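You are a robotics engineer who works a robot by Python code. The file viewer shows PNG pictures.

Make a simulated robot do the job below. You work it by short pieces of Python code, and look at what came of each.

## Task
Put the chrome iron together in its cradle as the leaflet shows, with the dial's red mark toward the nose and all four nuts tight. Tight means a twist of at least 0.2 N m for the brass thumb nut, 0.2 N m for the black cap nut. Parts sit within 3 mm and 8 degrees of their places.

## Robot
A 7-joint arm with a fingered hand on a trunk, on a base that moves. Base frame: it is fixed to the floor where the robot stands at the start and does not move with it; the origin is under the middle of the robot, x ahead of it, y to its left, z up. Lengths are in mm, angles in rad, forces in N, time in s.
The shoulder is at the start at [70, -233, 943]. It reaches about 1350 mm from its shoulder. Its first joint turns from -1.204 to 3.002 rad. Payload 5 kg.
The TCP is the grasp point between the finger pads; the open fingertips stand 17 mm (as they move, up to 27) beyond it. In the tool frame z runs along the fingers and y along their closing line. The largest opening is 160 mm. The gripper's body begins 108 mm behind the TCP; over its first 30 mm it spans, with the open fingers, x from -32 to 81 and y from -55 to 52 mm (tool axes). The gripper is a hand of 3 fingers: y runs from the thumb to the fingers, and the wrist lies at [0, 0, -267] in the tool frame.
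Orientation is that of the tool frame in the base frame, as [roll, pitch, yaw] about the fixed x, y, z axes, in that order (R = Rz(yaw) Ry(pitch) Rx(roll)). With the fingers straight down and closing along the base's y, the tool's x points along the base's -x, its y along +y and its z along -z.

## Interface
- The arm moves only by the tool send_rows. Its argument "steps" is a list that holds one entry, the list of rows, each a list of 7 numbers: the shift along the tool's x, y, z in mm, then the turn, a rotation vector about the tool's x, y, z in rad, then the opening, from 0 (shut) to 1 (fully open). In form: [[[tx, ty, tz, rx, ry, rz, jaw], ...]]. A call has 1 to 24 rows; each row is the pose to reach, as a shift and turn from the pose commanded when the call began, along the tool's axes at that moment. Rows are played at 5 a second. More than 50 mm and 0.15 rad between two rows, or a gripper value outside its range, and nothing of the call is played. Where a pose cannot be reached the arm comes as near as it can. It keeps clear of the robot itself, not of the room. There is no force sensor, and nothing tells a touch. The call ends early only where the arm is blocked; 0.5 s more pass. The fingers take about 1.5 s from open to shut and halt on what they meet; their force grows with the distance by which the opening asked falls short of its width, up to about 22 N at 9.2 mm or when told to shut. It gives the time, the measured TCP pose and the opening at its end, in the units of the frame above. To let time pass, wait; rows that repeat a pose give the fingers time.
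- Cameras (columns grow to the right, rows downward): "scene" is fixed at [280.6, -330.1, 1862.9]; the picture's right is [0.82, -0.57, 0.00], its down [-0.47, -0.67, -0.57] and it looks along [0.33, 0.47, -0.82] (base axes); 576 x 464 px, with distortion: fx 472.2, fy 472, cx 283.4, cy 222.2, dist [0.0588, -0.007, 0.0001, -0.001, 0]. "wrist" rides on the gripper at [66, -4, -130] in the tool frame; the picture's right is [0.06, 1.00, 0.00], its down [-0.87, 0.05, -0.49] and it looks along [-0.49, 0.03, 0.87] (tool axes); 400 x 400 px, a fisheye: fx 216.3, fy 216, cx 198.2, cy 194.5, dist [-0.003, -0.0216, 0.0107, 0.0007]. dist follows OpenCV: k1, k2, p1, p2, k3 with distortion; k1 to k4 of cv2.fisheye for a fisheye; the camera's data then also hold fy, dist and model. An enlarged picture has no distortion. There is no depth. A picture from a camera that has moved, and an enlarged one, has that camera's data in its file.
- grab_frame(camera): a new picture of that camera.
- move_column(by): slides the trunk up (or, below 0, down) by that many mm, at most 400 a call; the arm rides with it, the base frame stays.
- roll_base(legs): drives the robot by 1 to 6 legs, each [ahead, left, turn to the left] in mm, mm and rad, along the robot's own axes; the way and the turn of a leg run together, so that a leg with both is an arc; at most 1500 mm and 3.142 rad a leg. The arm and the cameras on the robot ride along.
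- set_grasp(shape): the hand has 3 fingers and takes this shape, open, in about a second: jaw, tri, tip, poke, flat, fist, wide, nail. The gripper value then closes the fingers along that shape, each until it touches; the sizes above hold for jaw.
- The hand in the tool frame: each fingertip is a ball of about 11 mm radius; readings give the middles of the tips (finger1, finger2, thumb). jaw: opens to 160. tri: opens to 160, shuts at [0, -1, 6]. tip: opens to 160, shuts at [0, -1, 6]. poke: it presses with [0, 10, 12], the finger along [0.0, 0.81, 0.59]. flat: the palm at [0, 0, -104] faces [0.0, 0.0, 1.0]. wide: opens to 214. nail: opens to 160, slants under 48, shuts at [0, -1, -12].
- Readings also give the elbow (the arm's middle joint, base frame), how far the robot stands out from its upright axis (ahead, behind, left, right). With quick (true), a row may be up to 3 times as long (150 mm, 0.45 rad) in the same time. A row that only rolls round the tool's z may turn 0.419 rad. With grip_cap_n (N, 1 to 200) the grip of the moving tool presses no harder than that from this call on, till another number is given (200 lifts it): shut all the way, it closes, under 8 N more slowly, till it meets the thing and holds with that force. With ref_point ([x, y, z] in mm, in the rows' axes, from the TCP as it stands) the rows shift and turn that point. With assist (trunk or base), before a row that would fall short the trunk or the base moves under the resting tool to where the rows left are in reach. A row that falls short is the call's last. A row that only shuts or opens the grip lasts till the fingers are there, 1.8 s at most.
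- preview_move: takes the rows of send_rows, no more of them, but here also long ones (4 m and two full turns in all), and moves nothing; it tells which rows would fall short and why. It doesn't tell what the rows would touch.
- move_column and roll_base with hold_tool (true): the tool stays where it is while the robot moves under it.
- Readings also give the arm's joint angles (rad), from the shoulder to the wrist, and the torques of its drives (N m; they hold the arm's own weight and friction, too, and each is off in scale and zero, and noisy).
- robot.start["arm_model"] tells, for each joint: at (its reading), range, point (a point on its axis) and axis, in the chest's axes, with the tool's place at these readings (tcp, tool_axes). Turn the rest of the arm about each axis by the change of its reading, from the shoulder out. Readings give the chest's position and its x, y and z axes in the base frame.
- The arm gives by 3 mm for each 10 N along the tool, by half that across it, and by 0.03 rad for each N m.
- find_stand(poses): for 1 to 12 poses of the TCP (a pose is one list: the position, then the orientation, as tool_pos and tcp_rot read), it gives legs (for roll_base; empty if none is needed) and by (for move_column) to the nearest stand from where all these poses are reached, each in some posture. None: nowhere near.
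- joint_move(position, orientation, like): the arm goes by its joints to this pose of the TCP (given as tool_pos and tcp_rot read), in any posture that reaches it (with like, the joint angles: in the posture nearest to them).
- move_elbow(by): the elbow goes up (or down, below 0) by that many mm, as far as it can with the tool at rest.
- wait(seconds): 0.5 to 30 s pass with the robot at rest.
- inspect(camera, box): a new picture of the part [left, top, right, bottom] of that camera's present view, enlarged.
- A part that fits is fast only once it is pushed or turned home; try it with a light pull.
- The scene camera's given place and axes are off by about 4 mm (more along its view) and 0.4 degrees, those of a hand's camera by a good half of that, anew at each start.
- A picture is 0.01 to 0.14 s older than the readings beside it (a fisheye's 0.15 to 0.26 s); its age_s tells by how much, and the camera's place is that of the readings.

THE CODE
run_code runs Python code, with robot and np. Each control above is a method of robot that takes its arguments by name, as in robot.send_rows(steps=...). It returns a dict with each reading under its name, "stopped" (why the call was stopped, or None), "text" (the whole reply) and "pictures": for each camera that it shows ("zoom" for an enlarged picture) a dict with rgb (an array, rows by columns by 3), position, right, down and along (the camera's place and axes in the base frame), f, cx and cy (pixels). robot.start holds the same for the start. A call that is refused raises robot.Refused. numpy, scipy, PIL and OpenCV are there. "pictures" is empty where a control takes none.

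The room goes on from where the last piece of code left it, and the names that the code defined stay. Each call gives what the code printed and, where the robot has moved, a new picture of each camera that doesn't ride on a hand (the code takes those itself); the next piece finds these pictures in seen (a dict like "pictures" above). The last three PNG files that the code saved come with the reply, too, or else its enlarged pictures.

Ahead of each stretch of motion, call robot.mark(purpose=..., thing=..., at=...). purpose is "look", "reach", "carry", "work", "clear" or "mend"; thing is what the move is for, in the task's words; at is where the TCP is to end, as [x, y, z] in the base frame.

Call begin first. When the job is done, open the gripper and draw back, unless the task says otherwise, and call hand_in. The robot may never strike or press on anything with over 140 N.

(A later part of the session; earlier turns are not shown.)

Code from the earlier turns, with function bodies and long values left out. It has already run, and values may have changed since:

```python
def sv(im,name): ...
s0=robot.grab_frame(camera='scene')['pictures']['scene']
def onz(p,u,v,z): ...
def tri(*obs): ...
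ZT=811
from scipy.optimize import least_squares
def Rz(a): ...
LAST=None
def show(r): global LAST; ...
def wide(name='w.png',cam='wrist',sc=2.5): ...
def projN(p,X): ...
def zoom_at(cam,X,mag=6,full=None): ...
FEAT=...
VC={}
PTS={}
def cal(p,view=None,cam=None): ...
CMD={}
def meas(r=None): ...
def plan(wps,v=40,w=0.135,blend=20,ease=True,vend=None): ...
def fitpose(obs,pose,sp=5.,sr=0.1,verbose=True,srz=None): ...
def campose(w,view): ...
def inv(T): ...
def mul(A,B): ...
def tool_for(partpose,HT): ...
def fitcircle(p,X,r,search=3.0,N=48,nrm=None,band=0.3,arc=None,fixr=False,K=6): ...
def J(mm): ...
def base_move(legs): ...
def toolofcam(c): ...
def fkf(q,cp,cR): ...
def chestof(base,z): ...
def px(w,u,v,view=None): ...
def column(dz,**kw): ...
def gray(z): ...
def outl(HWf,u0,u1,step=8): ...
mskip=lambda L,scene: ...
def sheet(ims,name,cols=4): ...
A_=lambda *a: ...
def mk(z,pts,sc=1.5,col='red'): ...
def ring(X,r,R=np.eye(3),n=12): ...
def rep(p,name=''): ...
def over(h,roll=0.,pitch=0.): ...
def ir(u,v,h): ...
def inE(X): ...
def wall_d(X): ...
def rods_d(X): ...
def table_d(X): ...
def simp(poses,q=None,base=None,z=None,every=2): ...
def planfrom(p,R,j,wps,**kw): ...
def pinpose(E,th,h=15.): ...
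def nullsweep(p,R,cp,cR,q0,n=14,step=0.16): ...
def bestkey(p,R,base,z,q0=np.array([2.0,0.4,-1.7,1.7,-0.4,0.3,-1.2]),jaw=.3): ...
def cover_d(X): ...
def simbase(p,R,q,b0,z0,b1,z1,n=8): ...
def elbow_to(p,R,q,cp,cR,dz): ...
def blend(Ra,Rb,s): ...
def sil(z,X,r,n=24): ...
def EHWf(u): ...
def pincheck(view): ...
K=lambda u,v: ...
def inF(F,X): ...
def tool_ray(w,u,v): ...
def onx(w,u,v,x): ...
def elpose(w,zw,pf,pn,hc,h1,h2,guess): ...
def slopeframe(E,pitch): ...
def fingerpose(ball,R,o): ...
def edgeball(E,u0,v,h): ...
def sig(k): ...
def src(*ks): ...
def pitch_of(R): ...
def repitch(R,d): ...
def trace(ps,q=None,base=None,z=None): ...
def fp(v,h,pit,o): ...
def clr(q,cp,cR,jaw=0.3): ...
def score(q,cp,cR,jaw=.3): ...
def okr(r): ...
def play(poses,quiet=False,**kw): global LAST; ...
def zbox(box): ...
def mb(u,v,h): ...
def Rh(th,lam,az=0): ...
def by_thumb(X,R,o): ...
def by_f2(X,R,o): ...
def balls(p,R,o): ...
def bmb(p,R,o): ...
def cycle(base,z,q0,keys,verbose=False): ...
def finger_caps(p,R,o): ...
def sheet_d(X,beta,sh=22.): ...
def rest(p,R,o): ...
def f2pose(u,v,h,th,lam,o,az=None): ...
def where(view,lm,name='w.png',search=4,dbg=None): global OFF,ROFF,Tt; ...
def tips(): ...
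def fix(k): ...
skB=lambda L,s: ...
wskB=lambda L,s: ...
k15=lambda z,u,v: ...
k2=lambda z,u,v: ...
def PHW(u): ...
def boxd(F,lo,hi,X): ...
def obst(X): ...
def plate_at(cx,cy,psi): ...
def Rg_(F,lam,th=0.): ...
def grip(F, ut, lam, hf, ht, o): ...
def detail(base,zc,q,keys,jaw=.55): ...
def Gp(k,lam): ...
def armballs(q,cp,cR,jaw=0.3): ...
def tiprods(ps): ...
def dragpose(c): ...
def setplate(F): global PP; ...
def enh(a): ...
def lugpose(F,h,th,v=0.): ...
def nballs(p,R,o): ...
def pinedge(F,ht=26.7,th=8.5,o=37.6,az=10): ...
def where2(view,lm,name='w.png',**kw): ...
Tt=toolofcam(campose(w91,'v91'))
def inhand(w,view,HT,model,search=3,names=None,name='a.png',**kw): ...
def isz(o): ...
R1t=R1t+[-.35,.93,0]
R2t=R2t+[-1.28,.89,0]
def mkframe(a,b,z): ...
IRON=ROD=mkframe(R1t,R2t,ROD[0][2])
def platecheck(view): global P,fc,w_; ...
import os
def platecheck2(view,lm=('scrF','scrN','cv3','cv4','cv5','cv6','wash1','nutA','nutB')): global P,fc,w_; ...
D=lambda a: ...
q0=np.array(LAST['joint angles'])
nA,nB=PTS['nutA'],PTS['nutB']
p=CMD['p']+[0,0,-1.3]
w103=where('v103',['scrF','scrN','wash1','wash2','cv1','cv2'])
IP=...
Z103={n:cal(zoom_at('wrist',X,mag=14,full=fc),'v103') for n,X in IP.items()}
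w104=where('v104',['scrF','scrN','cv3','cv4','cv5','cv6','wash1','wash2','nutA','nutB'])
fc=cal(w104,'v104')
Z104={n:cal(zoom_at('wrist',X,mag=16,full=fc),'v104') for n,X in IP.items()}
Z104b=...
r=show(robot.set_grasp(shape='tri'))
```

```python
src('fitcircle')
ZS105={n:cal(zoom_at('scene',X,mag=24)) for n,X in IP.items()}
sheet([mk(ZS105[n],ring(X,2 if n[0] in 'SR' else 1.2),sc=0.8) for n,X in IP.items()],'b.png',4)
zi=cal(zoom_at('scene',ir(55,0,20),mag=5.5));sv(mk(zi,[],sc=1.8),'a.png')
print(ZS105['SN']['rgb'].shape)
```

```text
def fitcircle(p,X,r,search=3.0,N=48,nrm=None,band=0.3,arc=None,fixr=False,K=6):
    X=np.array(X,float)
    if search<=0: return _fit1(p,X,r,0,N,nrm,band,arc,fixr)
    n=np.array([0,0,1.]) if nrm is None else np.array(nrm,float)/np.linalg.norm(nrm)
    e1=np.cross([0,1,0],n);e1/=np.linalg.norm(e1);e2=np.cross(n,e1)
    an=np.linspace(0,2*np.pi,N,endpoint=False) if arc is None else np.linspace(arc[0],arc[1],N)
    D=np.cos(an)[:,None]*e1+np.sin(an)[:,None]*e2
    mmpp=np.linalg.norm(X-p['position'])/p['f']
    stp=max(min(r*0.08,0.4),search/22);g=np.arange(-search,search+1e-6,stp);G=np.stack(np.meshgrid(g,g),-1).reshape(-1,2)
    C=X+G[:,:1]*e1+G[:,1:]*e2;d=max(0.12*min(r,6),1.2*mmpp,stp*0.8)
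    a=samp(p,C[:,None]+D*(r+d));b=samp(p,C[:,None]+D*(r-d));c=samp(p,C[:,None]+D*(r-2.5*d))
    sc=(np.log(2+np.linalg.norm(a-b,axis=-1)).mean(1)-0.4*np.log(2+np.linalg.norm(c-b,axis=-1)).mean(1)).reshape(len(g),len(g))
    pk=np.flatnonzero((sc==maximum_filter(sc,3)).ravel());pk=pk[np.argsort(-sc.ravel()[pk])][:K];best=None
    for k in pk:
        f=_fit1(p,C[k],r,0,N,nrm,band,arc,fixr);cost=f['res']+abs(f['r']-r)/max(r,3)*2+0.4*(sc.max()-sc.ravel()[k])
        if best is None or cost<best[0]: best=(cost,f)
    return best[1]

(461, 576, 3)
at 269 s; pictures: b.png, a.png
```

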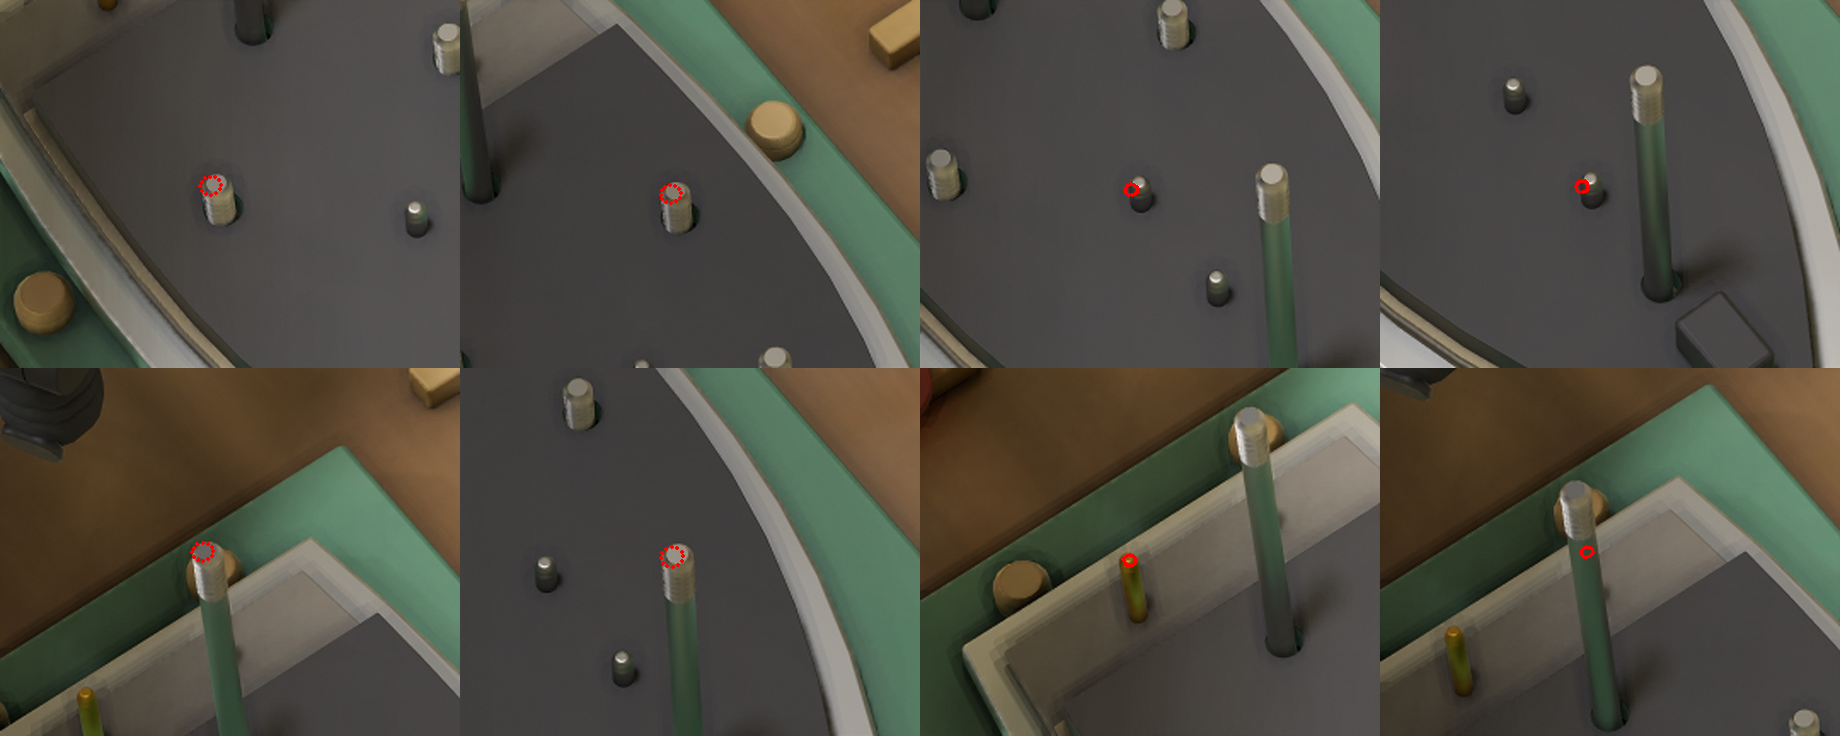

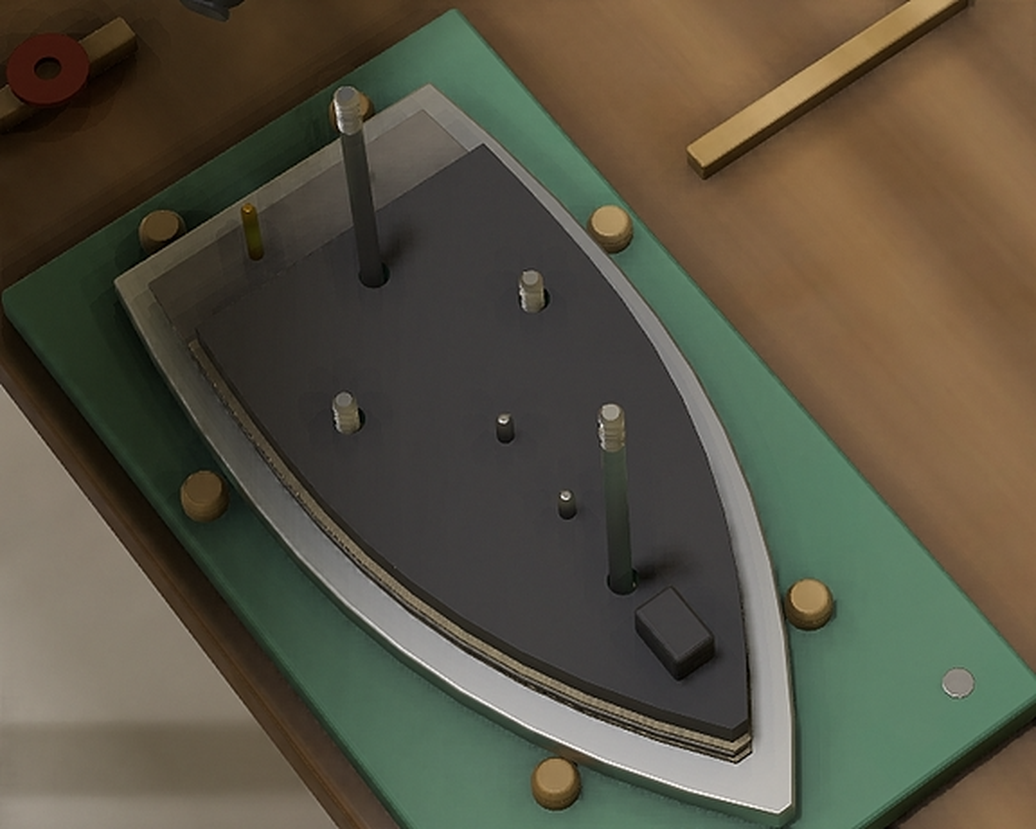

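```python
def pk(z,u,v,sc): return (z,(u+.5)/sc-.5,(v+.5)/sc-.5)
k103=dict(SN=(216,212),p1=(196,218),p2=(195,218),R1=(226,193),R2=(204,207),eN=(221,216),eF=(229,218))
k104=dict(SN=(218,216),SF=(217,219),p1=(201,225),p2=(205,222),R1=(216,211),R2=(210,223),eN=(220,218),eF=(225,223))
k105=dict(SN=(215.5,185),SF=(214.5,193),p1=(219,183),p2=(210,179),R1=(205.5,184),R2=(217,187),eN=(209,191))
IQ={}
for n in IP:
    o=[]
    for Z,k,sc in ((Z103,k103,1.1),(Z104,k104,1.1),(ZS105,k105,.8)):
        if n in k:
            z,u,v=pk(Z[n],*k[n],sc)
            if n[0] in 'SR':
                X0=onz(z,u,v,IP[n][2]);f=fitcircle(z,X0,1.75,search=0,band=.2)
                if f['res']<.3 and np.linalg.norm(np.array(f['uv'])-[u,v])<3: u,v=f['uv']
            o.append((z,u,v))
    X,e=tri(*o);IQ[n]=X;print(n,X,e,'iron',IRON[1].T@(X-IRON[0]))
ims=[]
for b in ([248,52,292,100],[272,70,312,114],[298,82,338,126]):
    ims.append(robot.inspect(camera='scene',box=b)['pictures']['zoom']['rgb'])
sheet(ims,'a.png',3)
```

```text
SN [500.58 172.04 845.91] [0.19, 0.24, 0.22] iron [ 30.62 -27.23  26.45]
SF [557.43 176.3  842.71] [0.06, 0.06] iron [28.73 29.75 23.26]
p1 [531.31 148.26 839.74] [0.01, 0.11, 0.11] iron [55.65  2.49 20.29]
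p2 [532.34 121.93 840.61] [0.02, 0.02, 0.02] iron [82.01  2.42 21.16]
R1 [527.24 203.83 920.84] [0.2, 0.16, 0.12] iron [ -0.03   0.73 101.39]
R2 [532.28  98.08 920.35] [0.13, 0.09, 0.06] iron [105.84   1.38 100.89]
eN [509.19 230.89 846.42] [0.21, 0.03, 0.2] iron [-27.81 -16.18  26.97]
eF [541.12 233.07 845.68] [0.08, 0.08] iron [-28.67  15.81  26.23]
at 269 s; pictures: a.png
```

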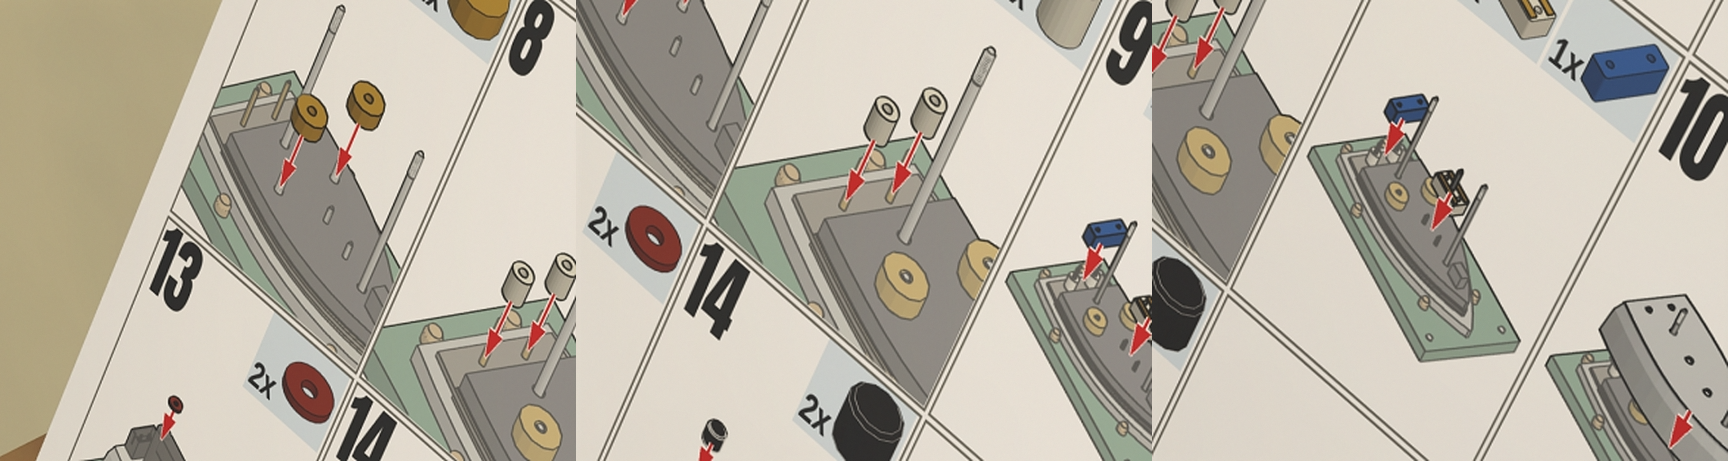

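```python
for n in IP:
    o=[onz(*pk(Z[n],*k[n],sc),IP[n][2]) for Z,k,sc in ((Z103,k103,1.1),(Z104,k104,1.1),(ZS105,k105,.8)) if n in k]
    IQ[n]=np.mean(o,0);print(n,IQ[n],np.std(o,0)[:2])
R1t,R2t=IQ['R1'],IQ['R2'];IRON=ROD=mkframe(R1t,R2t,IRON[0][2])
for n in IQ: print(n,IRON[1].T@(IQ[n]-IRON[0]))
NUTT=np.array([0,3.0,0])
def nutkey(c,z,psi): R=D(psi);return (np.r_[c[:2],z]-R@NUTT,R)
OFF=meas()[0]-CMD['p']+[0,0,-1];print(OFF)
GZ=ZT+17.3
k=nutkey(nB,GZ+35,-75)
ps=plan([(np.r_[k[0][:2]+[10,-10],GZ+75]-OFF,k[1],J(60)),(k[0]-OFF,k[1],J(45),25)],v=45)
simp(ps,every=0);print(tiprods(ps),len(ps))
play(ps+[ps[-1]]);print(LAST['fingertips'])
w106=wide('w.png')
```

```text
SN [500.53 172.42 845.05] [0.11 0.14]
SF [556.43 174.98 845.05] [0.02 0.24]
p1 [530.94 147.42 841.65] [0.04 0.23]
p2 [532.13 121.59 841.65] [0.05 0.11]
R1 [526.91 203.07 921.35] [0.11 0.43]
R2 [531.86  97.65 921.35] [0.09 0.23]
eN [509.23 231.17 846.05] [0.19 0.05]
eF [541.03 232.71 846.05] [0.1  0.09]
SN [ 29.38 -27.79  25.6 ]
SF [29.45 28.16 25.6 ]
p1 [55.79  1.41 22.2 ]
p2 [81.64  1.39 22.2 ]
R1 [  0.    0.  101.9]
R2 [105.54  -0.   101.9 ]
eN [-28.9  -16.34  26.6 ]
eF [-28.94  15.5   26.6 ]
[ 7.03 -2.05 -0.2 ]
worst {'shelf': 68, 'wall': 223, 'rods': 74, 'table': 90, 'back': 309, 'cover': 204, 'm': 28}
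49 8
t 272.4 pos [472.8, 416.9, 851.4] rot [-3.14, 0.0, -1.306] open 43.5 stopped None
  q [ 2.53  0.1  -1.64  2.23 -0.9   0.74  0.02] elbow [306.2, 22.1, 1361.0] base [77.7, 437.4, -0.497] chest z 897.2 shelf: 247.0 182.0 182.0
  err [ 6.03 -2.56 -0.71] [ 0.02 -0.09  0.17] {'shelf': 135, 'wall': 304, 'rods': 143, 'table': 89, 'back': 335, 'cover': 239}
[[14.6, 32.4, 5.8], [-15.0, 31.7, 5.5], [0.0, -33.4, 4.6]]
at 272 s; pictures: scene, w.png
```

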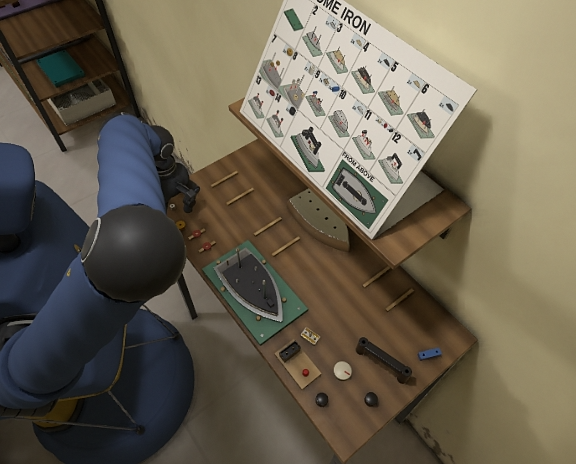

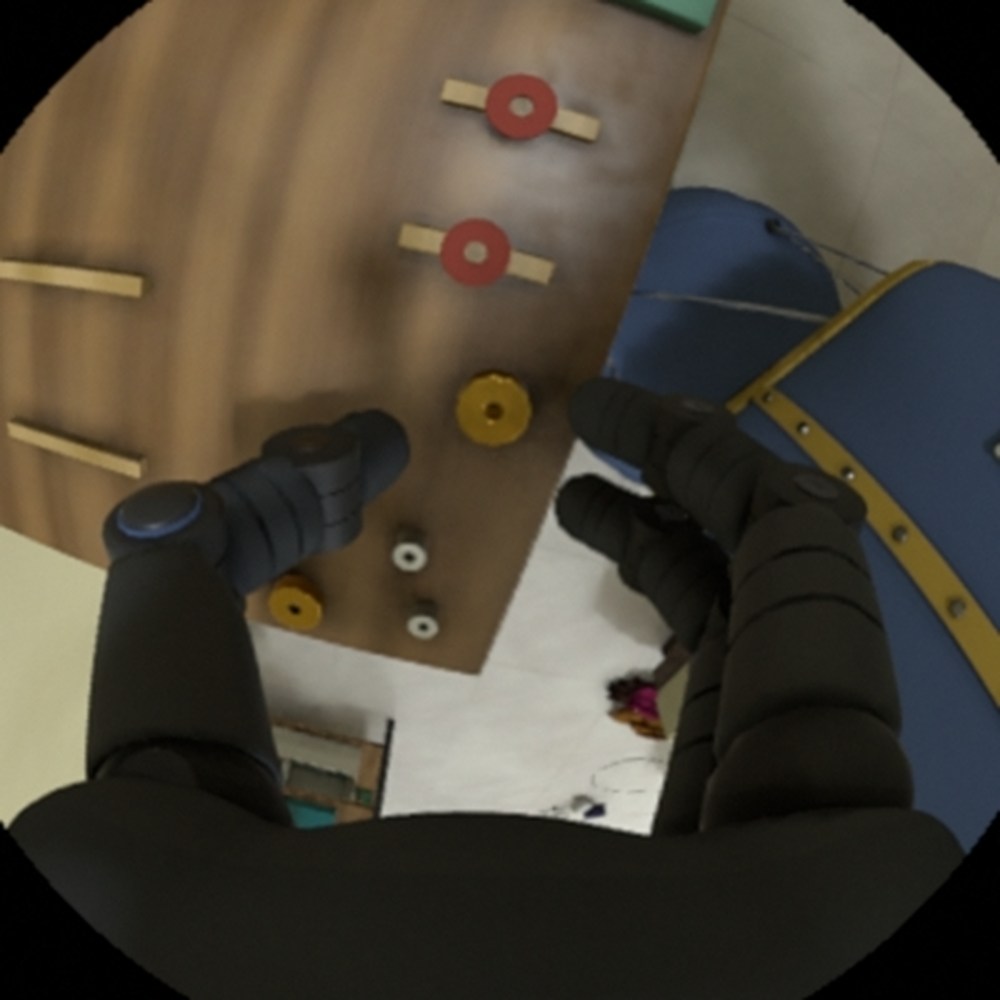

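```python
w106=where('v106',['wash1','wash2','nutA','nutB']);fc=cal(w106,'v106')
zn_=cal(zoom_at('wrist',nB,mag=8,full=fc),'v106')
Zb106=[cal(zoom_at('wrist',np.array(X),mag=14,full=fc),'v106') for X in ([466,521,812.],[481,486,812.])]
BD=[]
for z,(nm,u,v) in zip(Zb106,(('b1',216,225),('b2',217,221))):
    pass
sheet([mk(zn_,ring(nB,12.5,n=24),sc=1.3)]+[mk(z,[],sc=1.3) for z in Zb106],'b.png',3);os.remove('w.png')
print(Tt[0],Tt[1].T@(nB-Tt[0]))
```

```text
loc v106 ['wash1', 'wash2', 'nutA'] res [0.4 0.4 0.1] world corr [ 1.   -0.22  0.77] [-0.12 -0.02  0.13] sd [0.76 0.54 0.27]
true-cmd [ 6.11 -2.52 -0.84] [-0.15 -0.09  0.31]
[472.88 416.94 851.27] [-0.35  2.02 39.84]
at 272 s; pictures: dbg.png, b.png
```

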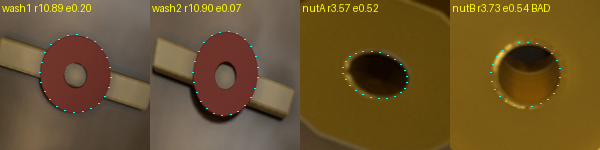

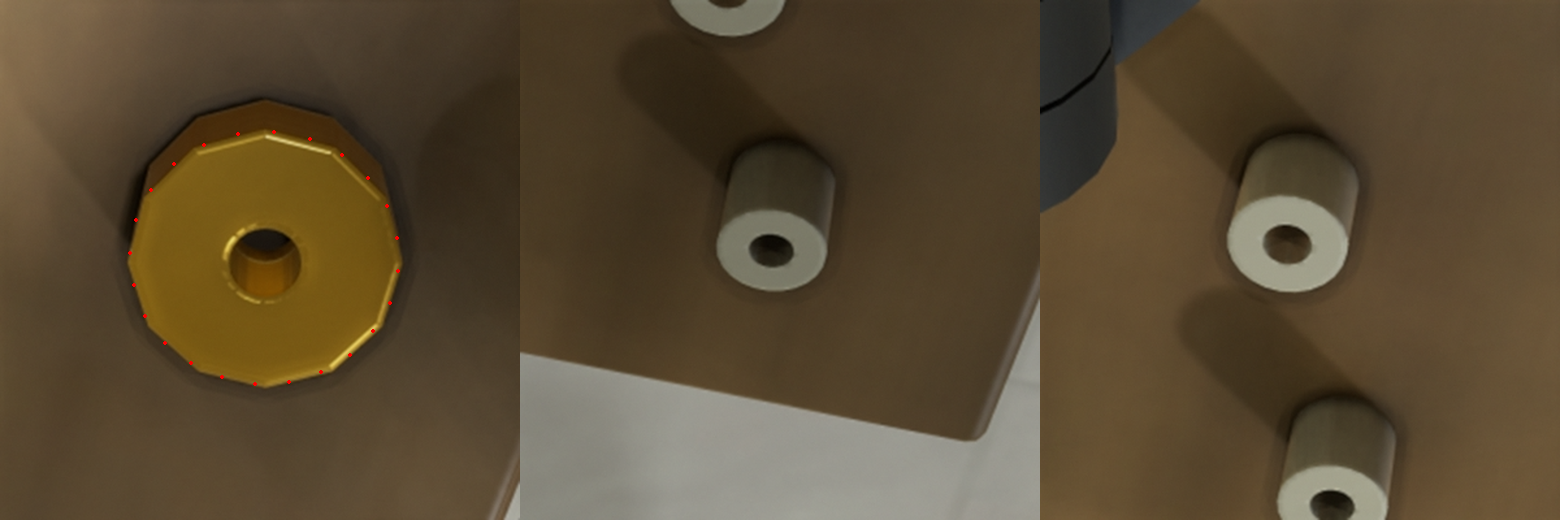

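```python
k=fix(nutkey(nB,GZ,-75))
ps=plan([(k[0]+[0,0,10],k[1],J(40)),(k[0],k[1],J(36),5)],v=15)
play(ps+[(k[0],k[1],J(28)),(k[0],k[1],J(18)),(k[0],k[1],J(8)),(k[0],k[1],J(8)),(k[0],k[1],J(8))]);print(LAST['fingertips'])
w107=where('v107',['wash1','wash2','nutA']);fc=cal(w107,'v107')
def nutseen(w,view,guess,r=12.3,name='b.png',mag=7):
    fc=cal(w,view);z=cal(zoom_at('wrist',guess,mag=mag,full=fc),view);return z
z=nutseen(w107,'v107',nB);sv(mk(z,ring(nB,12.5,n=24),sc=1.6),'b.png');os.remove('dbg.png')
print(Tt[0],Tt[1].T@(nB-Tt[0]))
```

```text
t 275.2 pos [473.3, 418.1, 818.7] rot [-3.141, 0.002, -1.316] open 17.2 stopped None
  q [ 2.49  0.08 -1.66  2.25 -0.9   0.67  0.05] elbow [330.8, 29.5, 1345.2] base [77.7, 437.4, -0.497] chest z 897.1 shelf: 236.0 184.0 184.0
  err [ 5.6  -1.83  0.94] [-0.03 -0.09 -0.09] {'shelf': 138, 'wall': 302, 'rods': 135, 'table': 56, 'back': 343, 'cover': 230}
[[15.6, 18.4, 5.9], [-14.8, 14.0, 5.0], [1.1, -18.0, 2.7]]
loc v107 ['wash1', 'wash2'] res [0. 0.] world corr [ 0.51 -0.77  1.14] [-0.02 -0.01 -0.02] sd [0.67 0.56 0.5 ]
true-cmd [ 6.07 -0.87  0.12] [-0.12 -0.06 -0.08]
[473.77 419.06 817.88] [1.63 3.38 6.46]
at 275 s; pictures: scene, w.png, b.png
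```

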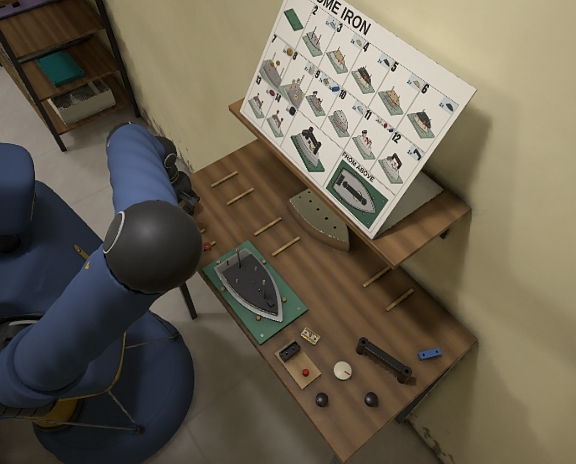

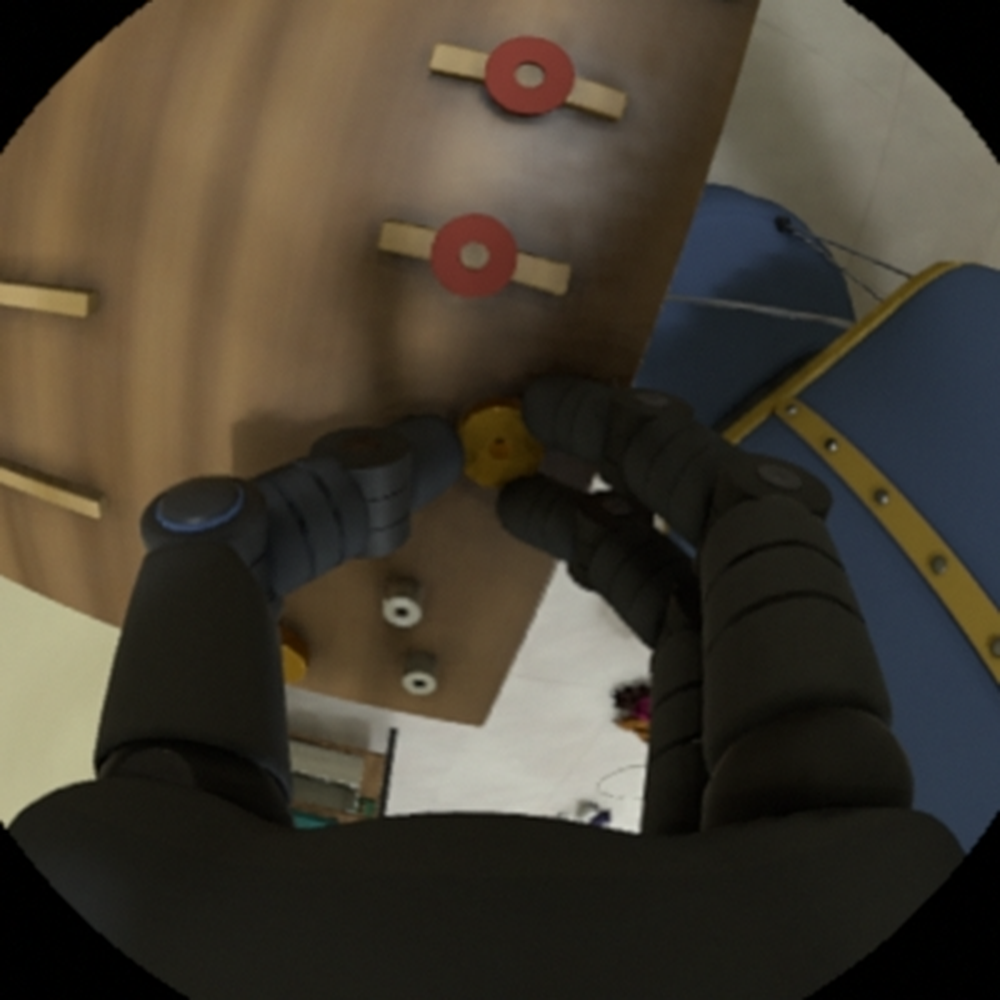

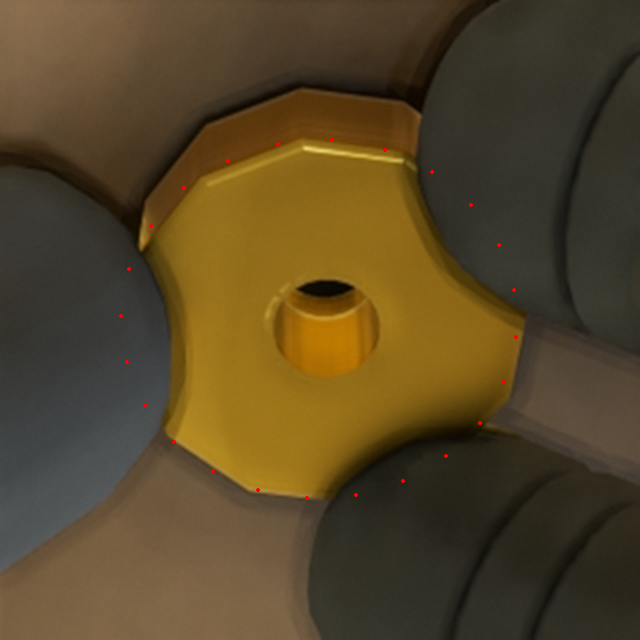

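```python
robot.mark(purpose='carry',thing='brass thumb nut',at=[503,173,850])
ps=plan([(CMD['p']+[0,0,8],None,None,6),(CMD['p']+[0,-4,45],None,None,15)]);play(ps+[ps[-1]]);print(LAST['fingertips'])
w108=wide('w.png');VC['v108']=np.zeros(6);T=toolofcam(campose(w108,'v108'))
g=T[0]+T[1]@[1.4,3.9,6.46];z=nutseen(w108,'v108',g);sv(mk(z,ring(g,12.5,n=24),sc=1.6),'b.png')
```

```text
t 276.6 pos [473.7, 413.3, 862.9] rot [-3.139, 0.003, -1.316] open 16.4 stopped None
  q [ 2.54  0.12 -1.63  2.22 -0.92  0.76  0.02] elbow [301.6, 20.3, 1361.4] base [77.7, 437.4, -0.497] chest z 897.3 shelf: 251.0 182.0 182.0
  err [ 6.   -2.63  0.14] [ 0.05 -0.19 -0.09] {'shelf': 135, 'wall': 303, 'rods': 144, 'table': 101, 'back': 333, 'cover': 241}
[[15.6, 18.4, 5.9], [-14.8, 14.0, 5.0], [0.2, -16.5, 4.1]]
at 277 s; pictures: scene, w.png, b.png
```

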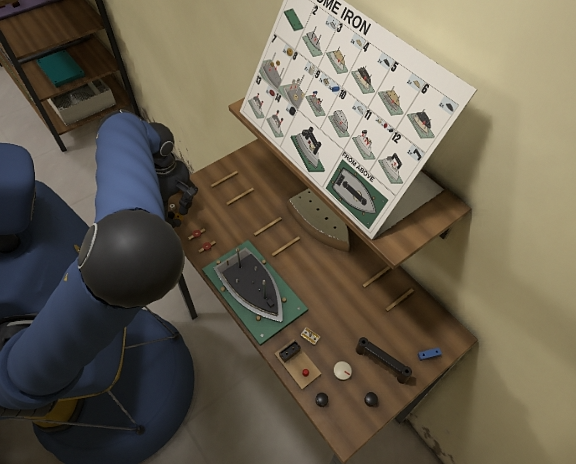

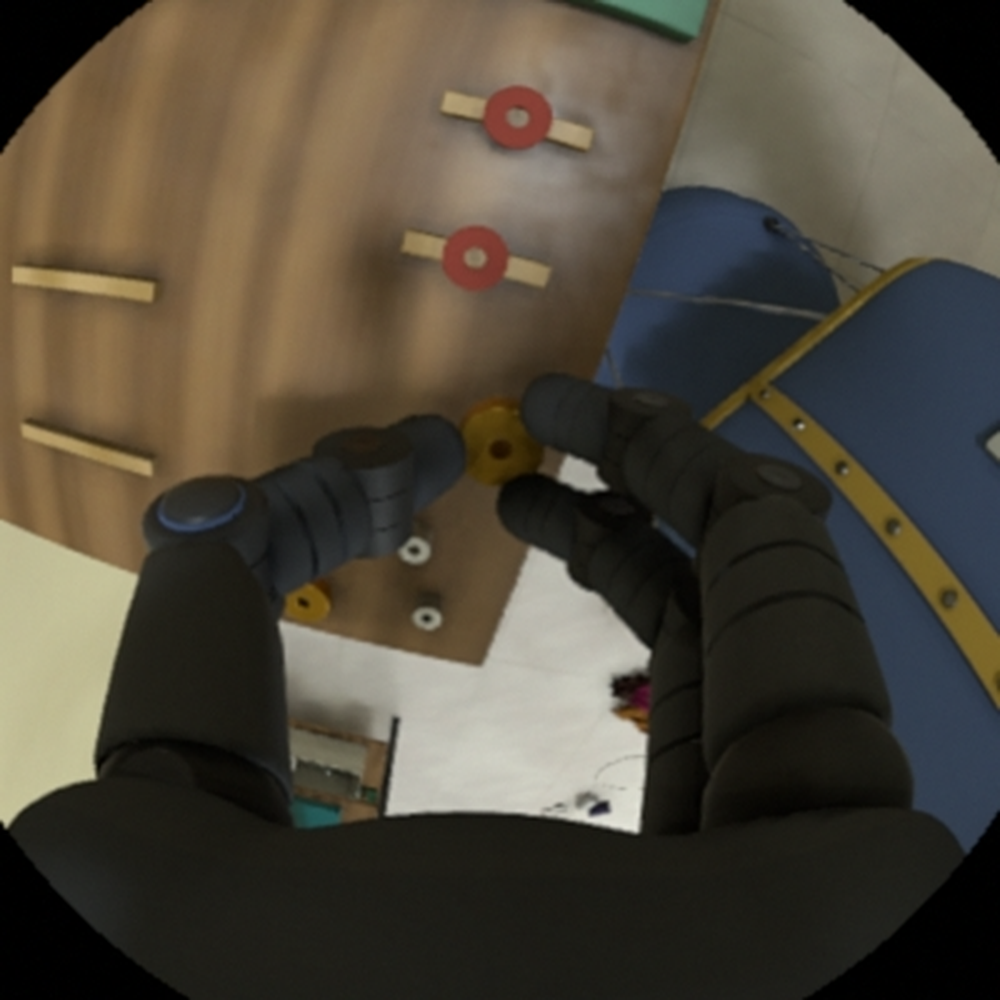

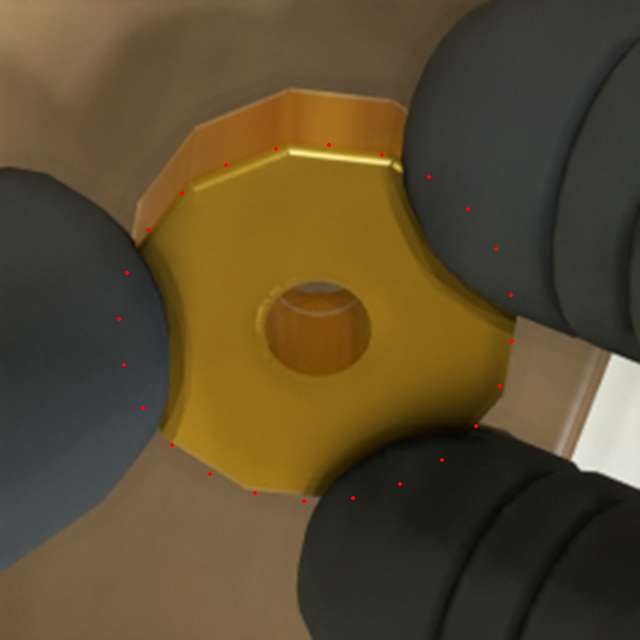

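```python
z108=z
def nutmodel(k,top,Rc=12.75,h=11.9,ch=0.35): a=np.radians(30*k);return np.array([Rc*np.cos(a),Rc*np.sin(a),-ch if top else -h+ch])
def nutfit(z,picks,hole,g,sc=1.6,sp=3,sr=.2):
    ob=[(str(k),nutmodel(k,t),z,np.array(pk(z,u,v,sc)[1:])) for k,t,u,v in picks]+[('h',np.zeros(3),z,np.array(pk(z,*hole,sc)[1:]))]*3
    return fitpose(ob,g,sp=sp,sr=sr,srz=1)
def nutdraw(z,P,sc=1.6): return mk(z,[P[0]+P[1]@nutmodel(k,t) for k in range(12) for t in (0,1)]+ring(P[0],3.3,P[1]),sc=sc)
def tiltof(P): n=P[1][:,2];return np.degrees(n[:2])
# corner 0 points to the camera side (tool +x); counted counter-clockwise from above
g0=(g,Rz(np.radians(-72)))
N8=nutfit(z108,[(0,1,290,149),(1,1,191,188),(-1,1,396,160),(-4,1,505,391),(5,1,255,492),(0,0,290,88),(1,0,195,126),(-1,0,392,99)],(319,328),g0,sp=np.array([3,3,.7]))
print('tilt',tiltof(N8),'in tool',T[1].T@(N8[0]-T[0]),'axis in tool',np.degrees(T[1].T@N8[1][:,2])[:2]);HN=mul(inv(T),N8)
sv(nutdraw(z108,N8),'b.png')
```

```text
fit n 11 res [3.1 2.3 4.6 3.2 2.  1.6 4.9 5.2 4.7 4.7 4.7] sd [0.04 0.1  0.25] [0.25 0.25 0.14]
tilt [ 0.29 -0.66] in tool [-0.02  4.38  9.14] axis in tool [ 0.64 -0.26]
at 277 s; pictures: b.png
```

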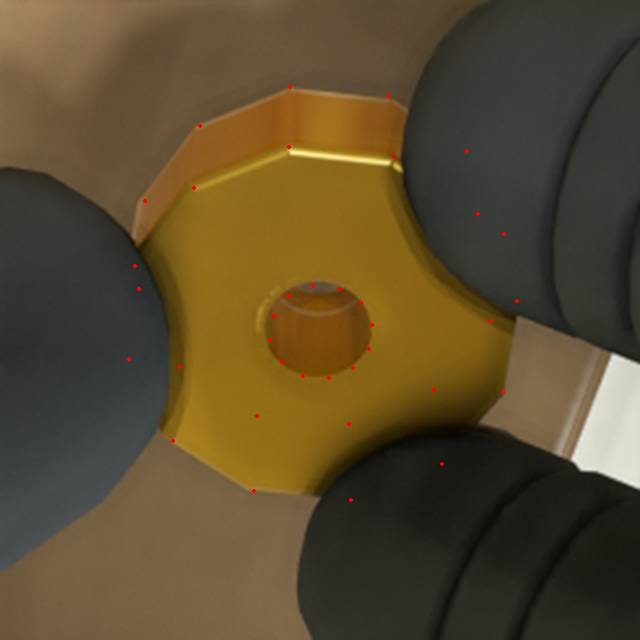

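```python
pk6=[(0,1,265,131),(1,1,196,149),(3,1,129,262),(4,1,145,325),(5,1,197,372),(6,1,265,387),(7,1,333,372),(8,1,383,325),(9,1,402,261),(11,1,333,149),(0,0,265,99),(1,0,197,117),(2,0,149,163),(11,0,333,116)]
def f(x):
    P=(np.r_[x[:2],811.45],Rz(x[2]))
    return np.ravel([projN(zn_,P[0]+P[1]@nutmodel(k,t,x[3],x[4],0.35))-pk(zn_,u,v,1.3)[1:] for k,t,u,v in pk6])
s=least_squares(f,[*nB[:2],np.radians(-78),12.7,11.9]);print(s.x,np.abs(s.fun).round(1))
sv(mk(zn_,[np.r_[s.x[:2],811.45]+Rz(s.x[2])@nutmodel(k,t,s.x[3],s.x[4]) for k in range(12) for t in (0,1)],sc=2.4),'a.png')
sv(mk(z108,[],sc=2.4),'b.png')
```

```text
[470.75 416.86  -1.24  12.79  10.19] [0.3 1.1 1.5 0.8 0.9 0.6 2.5 0.9 1.1 0.7 0.1 0.2 1.2 0.7 1.2 0.9 0.2 1.5 1.7 0.8 0.1 0.3 0.4 0.5 0.5 0.7 0.6 0.3]
at 277 s; pictures: a.png, b.png
```

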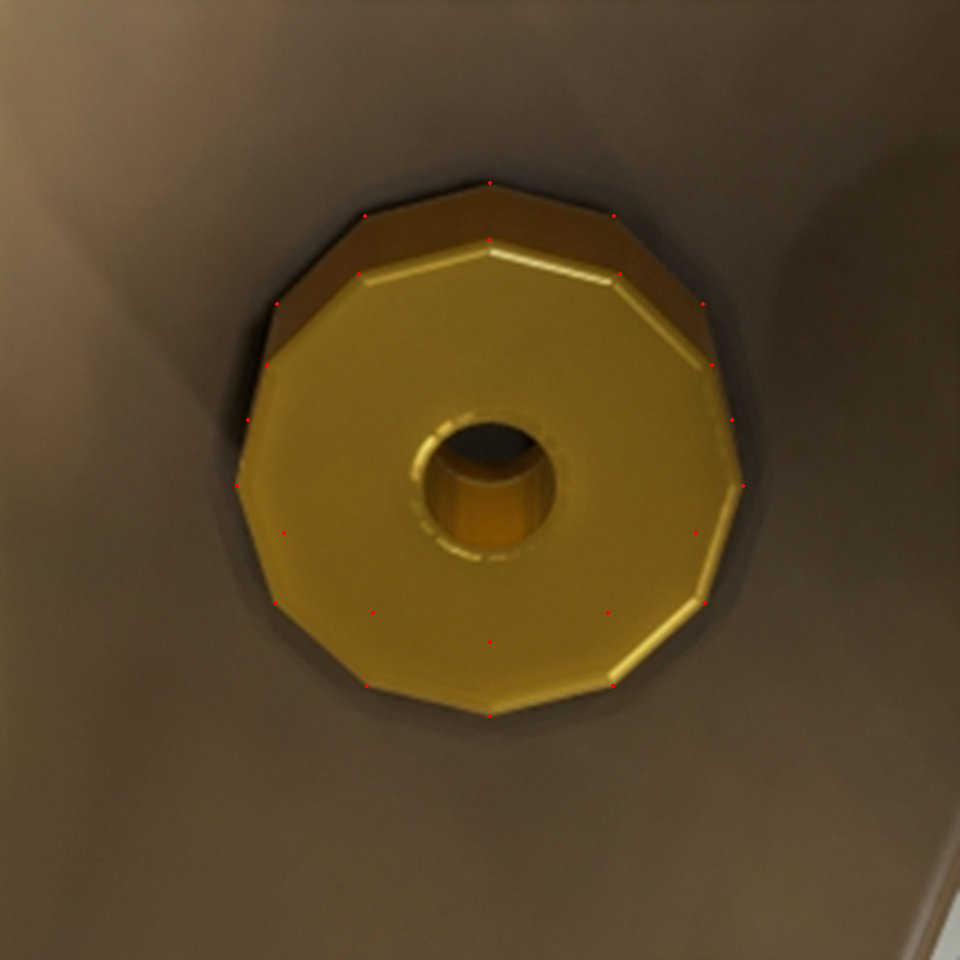

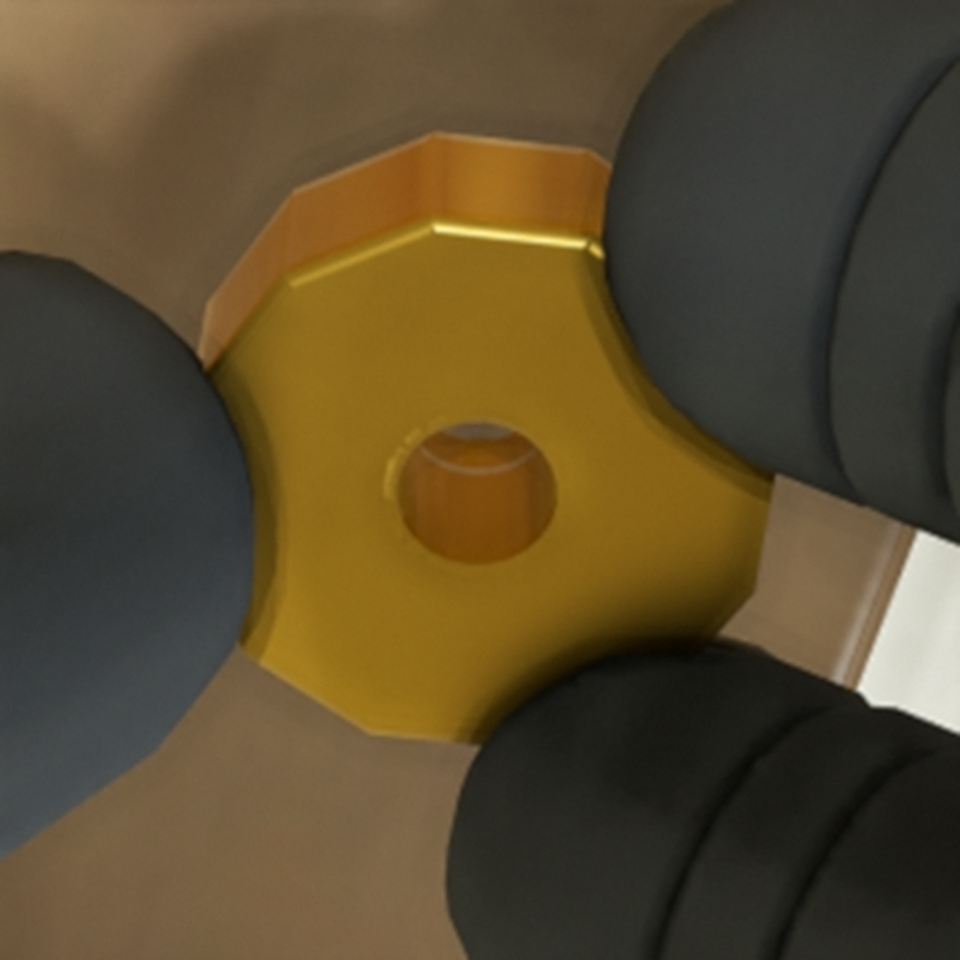

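```python
def nutmodel(k,top,Rc=12.79,h=10.19,ch=0.35): a=np.radians(30*k);return np.array([Rc*np.cos(a),Rc*np.sin(a),-ch if top else -h+ch])
def nutfit(z,picks,hole,g,sc=1.6,sp=3,sr=.2):
    ob=[(str(k),nutmodel(k,t),z,np.array(pk(z,u,v,sc)[1:])) for k,t,u,v in picks]+([('h',np.array([0,0,-.3]),z,np.array(pk(z,*hole,sc)[1:]))] if hole else [])
    return fitpose(ob,g,sp=sp,sr=sr,srz=1)
N8=nutfit(z108,[(0,1,434,221),(1,1,286,276),(-1,1,591,236),(-4,1,756,590),(5,1,371,735),(0,0,434,132),(1,0,293,191),(2,0,207,303),(-1,0,590,149)],(478,492),g0,sc=2.4,sp=np.array([3,3,3]))
print('tilt',tiltof(N8),'in tool',T[1].T@(N8[0]-T[0]),'axis in tool',np.degrees(T[1].T@N8[1][:,2])[:2]);HN=mul(inv(T),N8)
sv(nutdraw(z108,N8,2.4),'b.png')
```

```text
fit n 10 res [2.2 1.5 2.1 1.9 0.9 0.1 1.4 1.  2.4 2.4] sd [0.04 0.11 0.27] [0.26 0.25 0.13]
tilt [-0.35  1.46] in tool [0.98 4.15 7.01] axis in tool [-1.57 -0.18]
at 277 s; pictures: b.png
```

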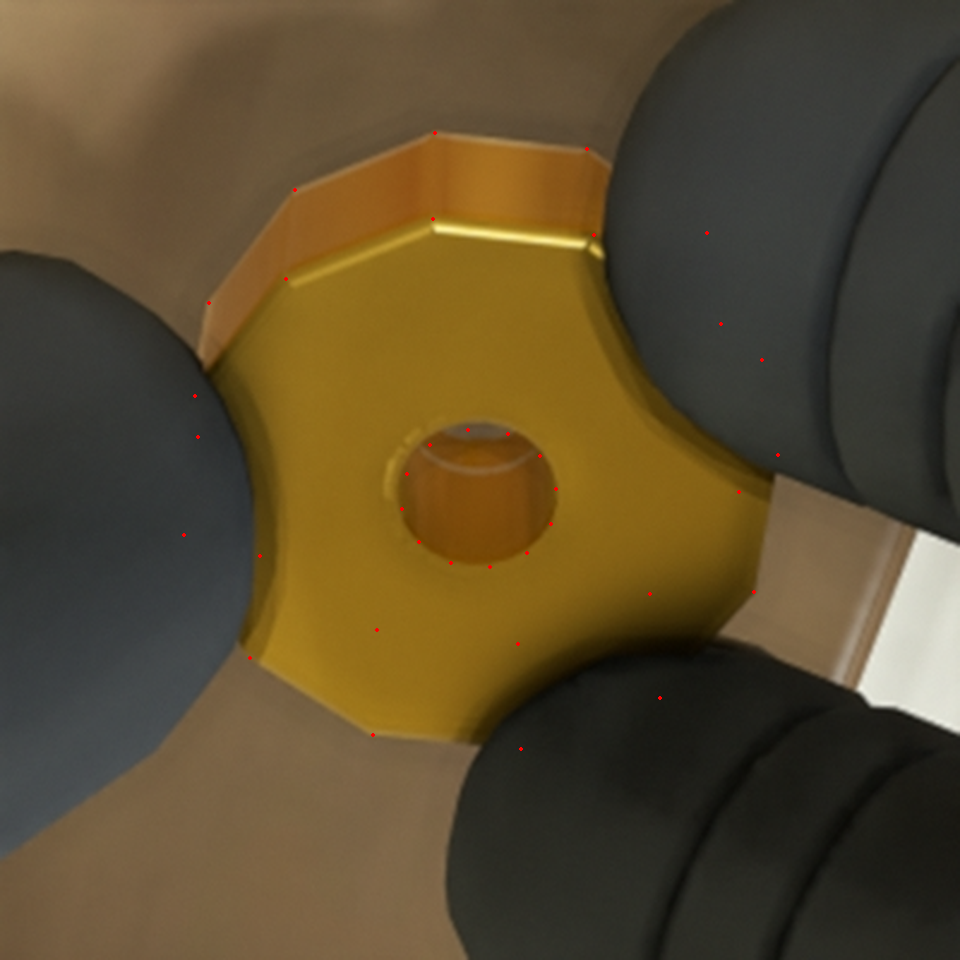

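```python
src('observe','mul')
for n,r in (('SN',1.75),('SF',1.75),('R1',1.75),('R2',1.75),('p1',1.15),('p2',1.15)):
    PTS[n]=IQ[n].copy();FEAT[n]=(IQ[n].copy(),r)
def held(topc,axis_tool):
    n=np.r_[np.radians(axis_tool),-1.];n/=np.linalg.norm(n);x=np.array([1.,0,0]);x=x-n*(x@n);x/=np.linalg.norm(x)
    return (np.array(topc,float),np.stack([x,np.cross(n,x),n],1))
HN=held([1.1,4.15,6.8],[-2.7,-.2])
def nutat(c,ztop,psi,H=None): return tool_for((np.r_[c[:2],ztop],Rz(np.radians(psi))),H or HN)
SN=IQ['SN'];SF=IQ['SF']
k1=fix(nutat(SN+[-10,70,0],958,-85));k2=fix(nutat(SN,955,-88));k3=fix(nutat(SN,SN[2]+11.5+12,-85))
ps=plan([(CMD['p']+[5,-50,60],None,None),k1+(None,),k2+(None,),k3+(None,22)],v=42)
simp(ps,every=0);print(tiprods(ps),len(ps))
play(ps+[ps[-1]]);print(LAST['fingertips'])
w109=where('v109',['scrF','scrN','R2','p2','p1','SF'])
```

```text
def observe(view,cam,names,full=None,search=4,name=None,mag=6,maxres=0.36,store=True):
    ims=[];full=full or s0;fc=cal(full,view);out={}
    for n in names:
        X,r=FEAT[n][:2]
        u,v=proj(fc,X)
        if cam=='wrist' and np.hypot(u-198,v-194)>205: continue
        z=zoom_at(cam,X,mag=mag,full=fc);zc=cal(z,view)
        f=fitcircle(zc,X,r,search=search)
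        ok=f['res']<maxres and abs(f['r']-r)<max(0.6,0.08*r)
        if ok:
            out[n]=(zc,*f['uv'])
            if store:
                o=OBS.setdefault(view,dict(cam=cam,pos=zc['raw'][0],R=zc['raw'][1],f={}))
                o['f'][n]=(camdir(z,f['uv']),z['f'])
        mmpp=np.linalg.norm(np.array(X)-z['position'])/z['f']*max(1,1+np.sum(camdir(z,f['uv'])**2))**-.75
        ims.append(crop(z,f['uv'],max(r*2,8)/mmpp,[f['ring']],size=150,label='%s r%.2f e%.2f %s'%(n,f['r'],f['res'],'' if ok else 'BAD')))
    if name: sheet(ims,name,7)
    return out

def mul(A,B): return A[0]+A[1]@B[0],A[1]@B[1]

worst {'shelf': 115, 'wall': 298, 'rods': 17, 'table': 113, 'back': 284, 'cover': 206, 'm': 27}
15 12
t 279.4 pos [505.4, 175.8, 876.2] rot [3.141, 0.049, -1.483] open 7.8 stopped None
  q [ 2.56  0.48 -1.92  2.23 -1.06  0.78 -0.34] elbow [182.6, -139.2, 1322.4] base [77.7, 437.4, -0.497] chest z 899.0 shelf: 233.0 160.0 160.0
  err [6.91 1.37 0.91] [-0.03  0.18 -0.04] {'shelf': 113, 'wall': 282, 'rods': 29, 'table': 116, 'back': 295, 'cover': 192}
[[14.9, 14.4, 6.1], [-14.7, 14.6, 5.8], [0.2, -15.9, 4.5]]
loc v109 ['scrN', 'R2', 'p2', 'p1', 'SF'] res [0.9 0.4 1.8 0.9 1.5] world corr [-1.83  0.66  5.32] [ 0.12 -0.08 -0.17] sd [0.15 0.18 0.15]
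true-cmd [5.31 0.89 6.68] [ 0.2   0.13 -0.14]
at 279 s; pictures: scene, w.png, dbg.png
```

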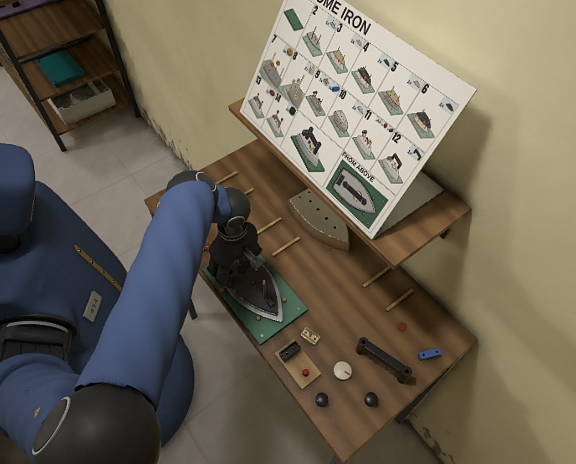

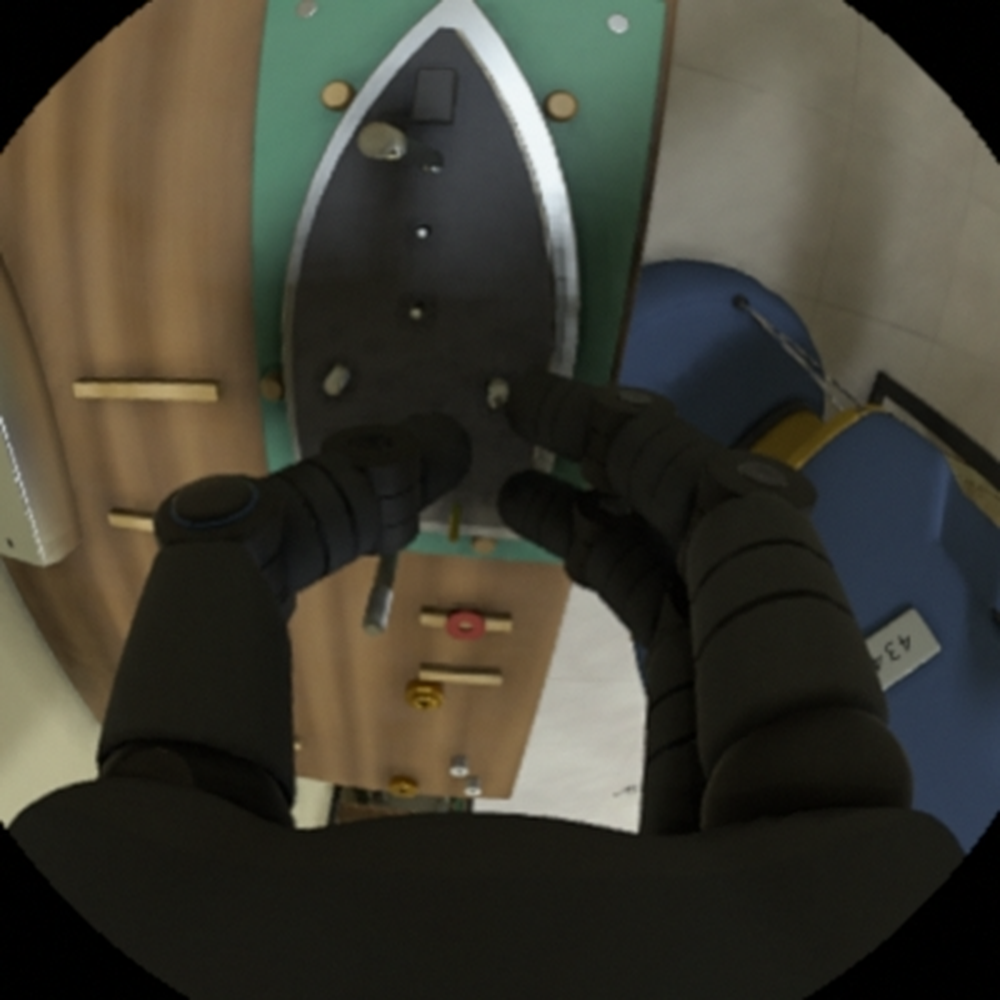

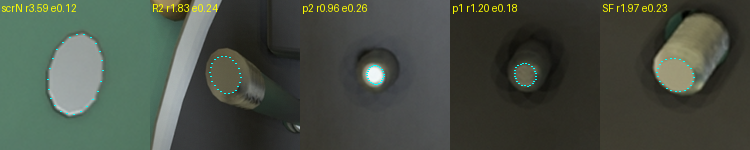

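```python
VC['v109']=np.zeros(6)
w109=where('v109',['scrN','wash2','nutA','cv3','cv4','cv5','cv6']);fc=cal(w109,'v109')
Xn=onz(*px(w109,425,695,'v109'),811);print(Xn)
Xw=onz(cal(s0),402,326,801);print(Xw)
z109=cal(zoom_at('wrist',Xn,mag=6,full=fc),'v109');zW=cal(zoom_at('scene',Xw,mag=8))
sheet([mk(z109,[],sc=1.7),mk(zW,[],sc=1.5)],'b.png',2);os.remove('w.png')
```

```text
loc v109 ['scrN', 'R2', 'p2', 'p1', 'SF', 'nutA'] res [ 2.1  3.1  1.4  1.4  0.4 10.6] world corr [-1.91  1.19  5.03] [-0.08 -0.17 -0.01] sd [0.16 0.33 0.24]
true-cmd [5.22 0.95 6.13] [0.   0.04 0.02]
[513.03 382.44 811.  ]
[ 766.19 -132.01  801.  ]
at 279 s; pictures: dbg.png, b.png
```

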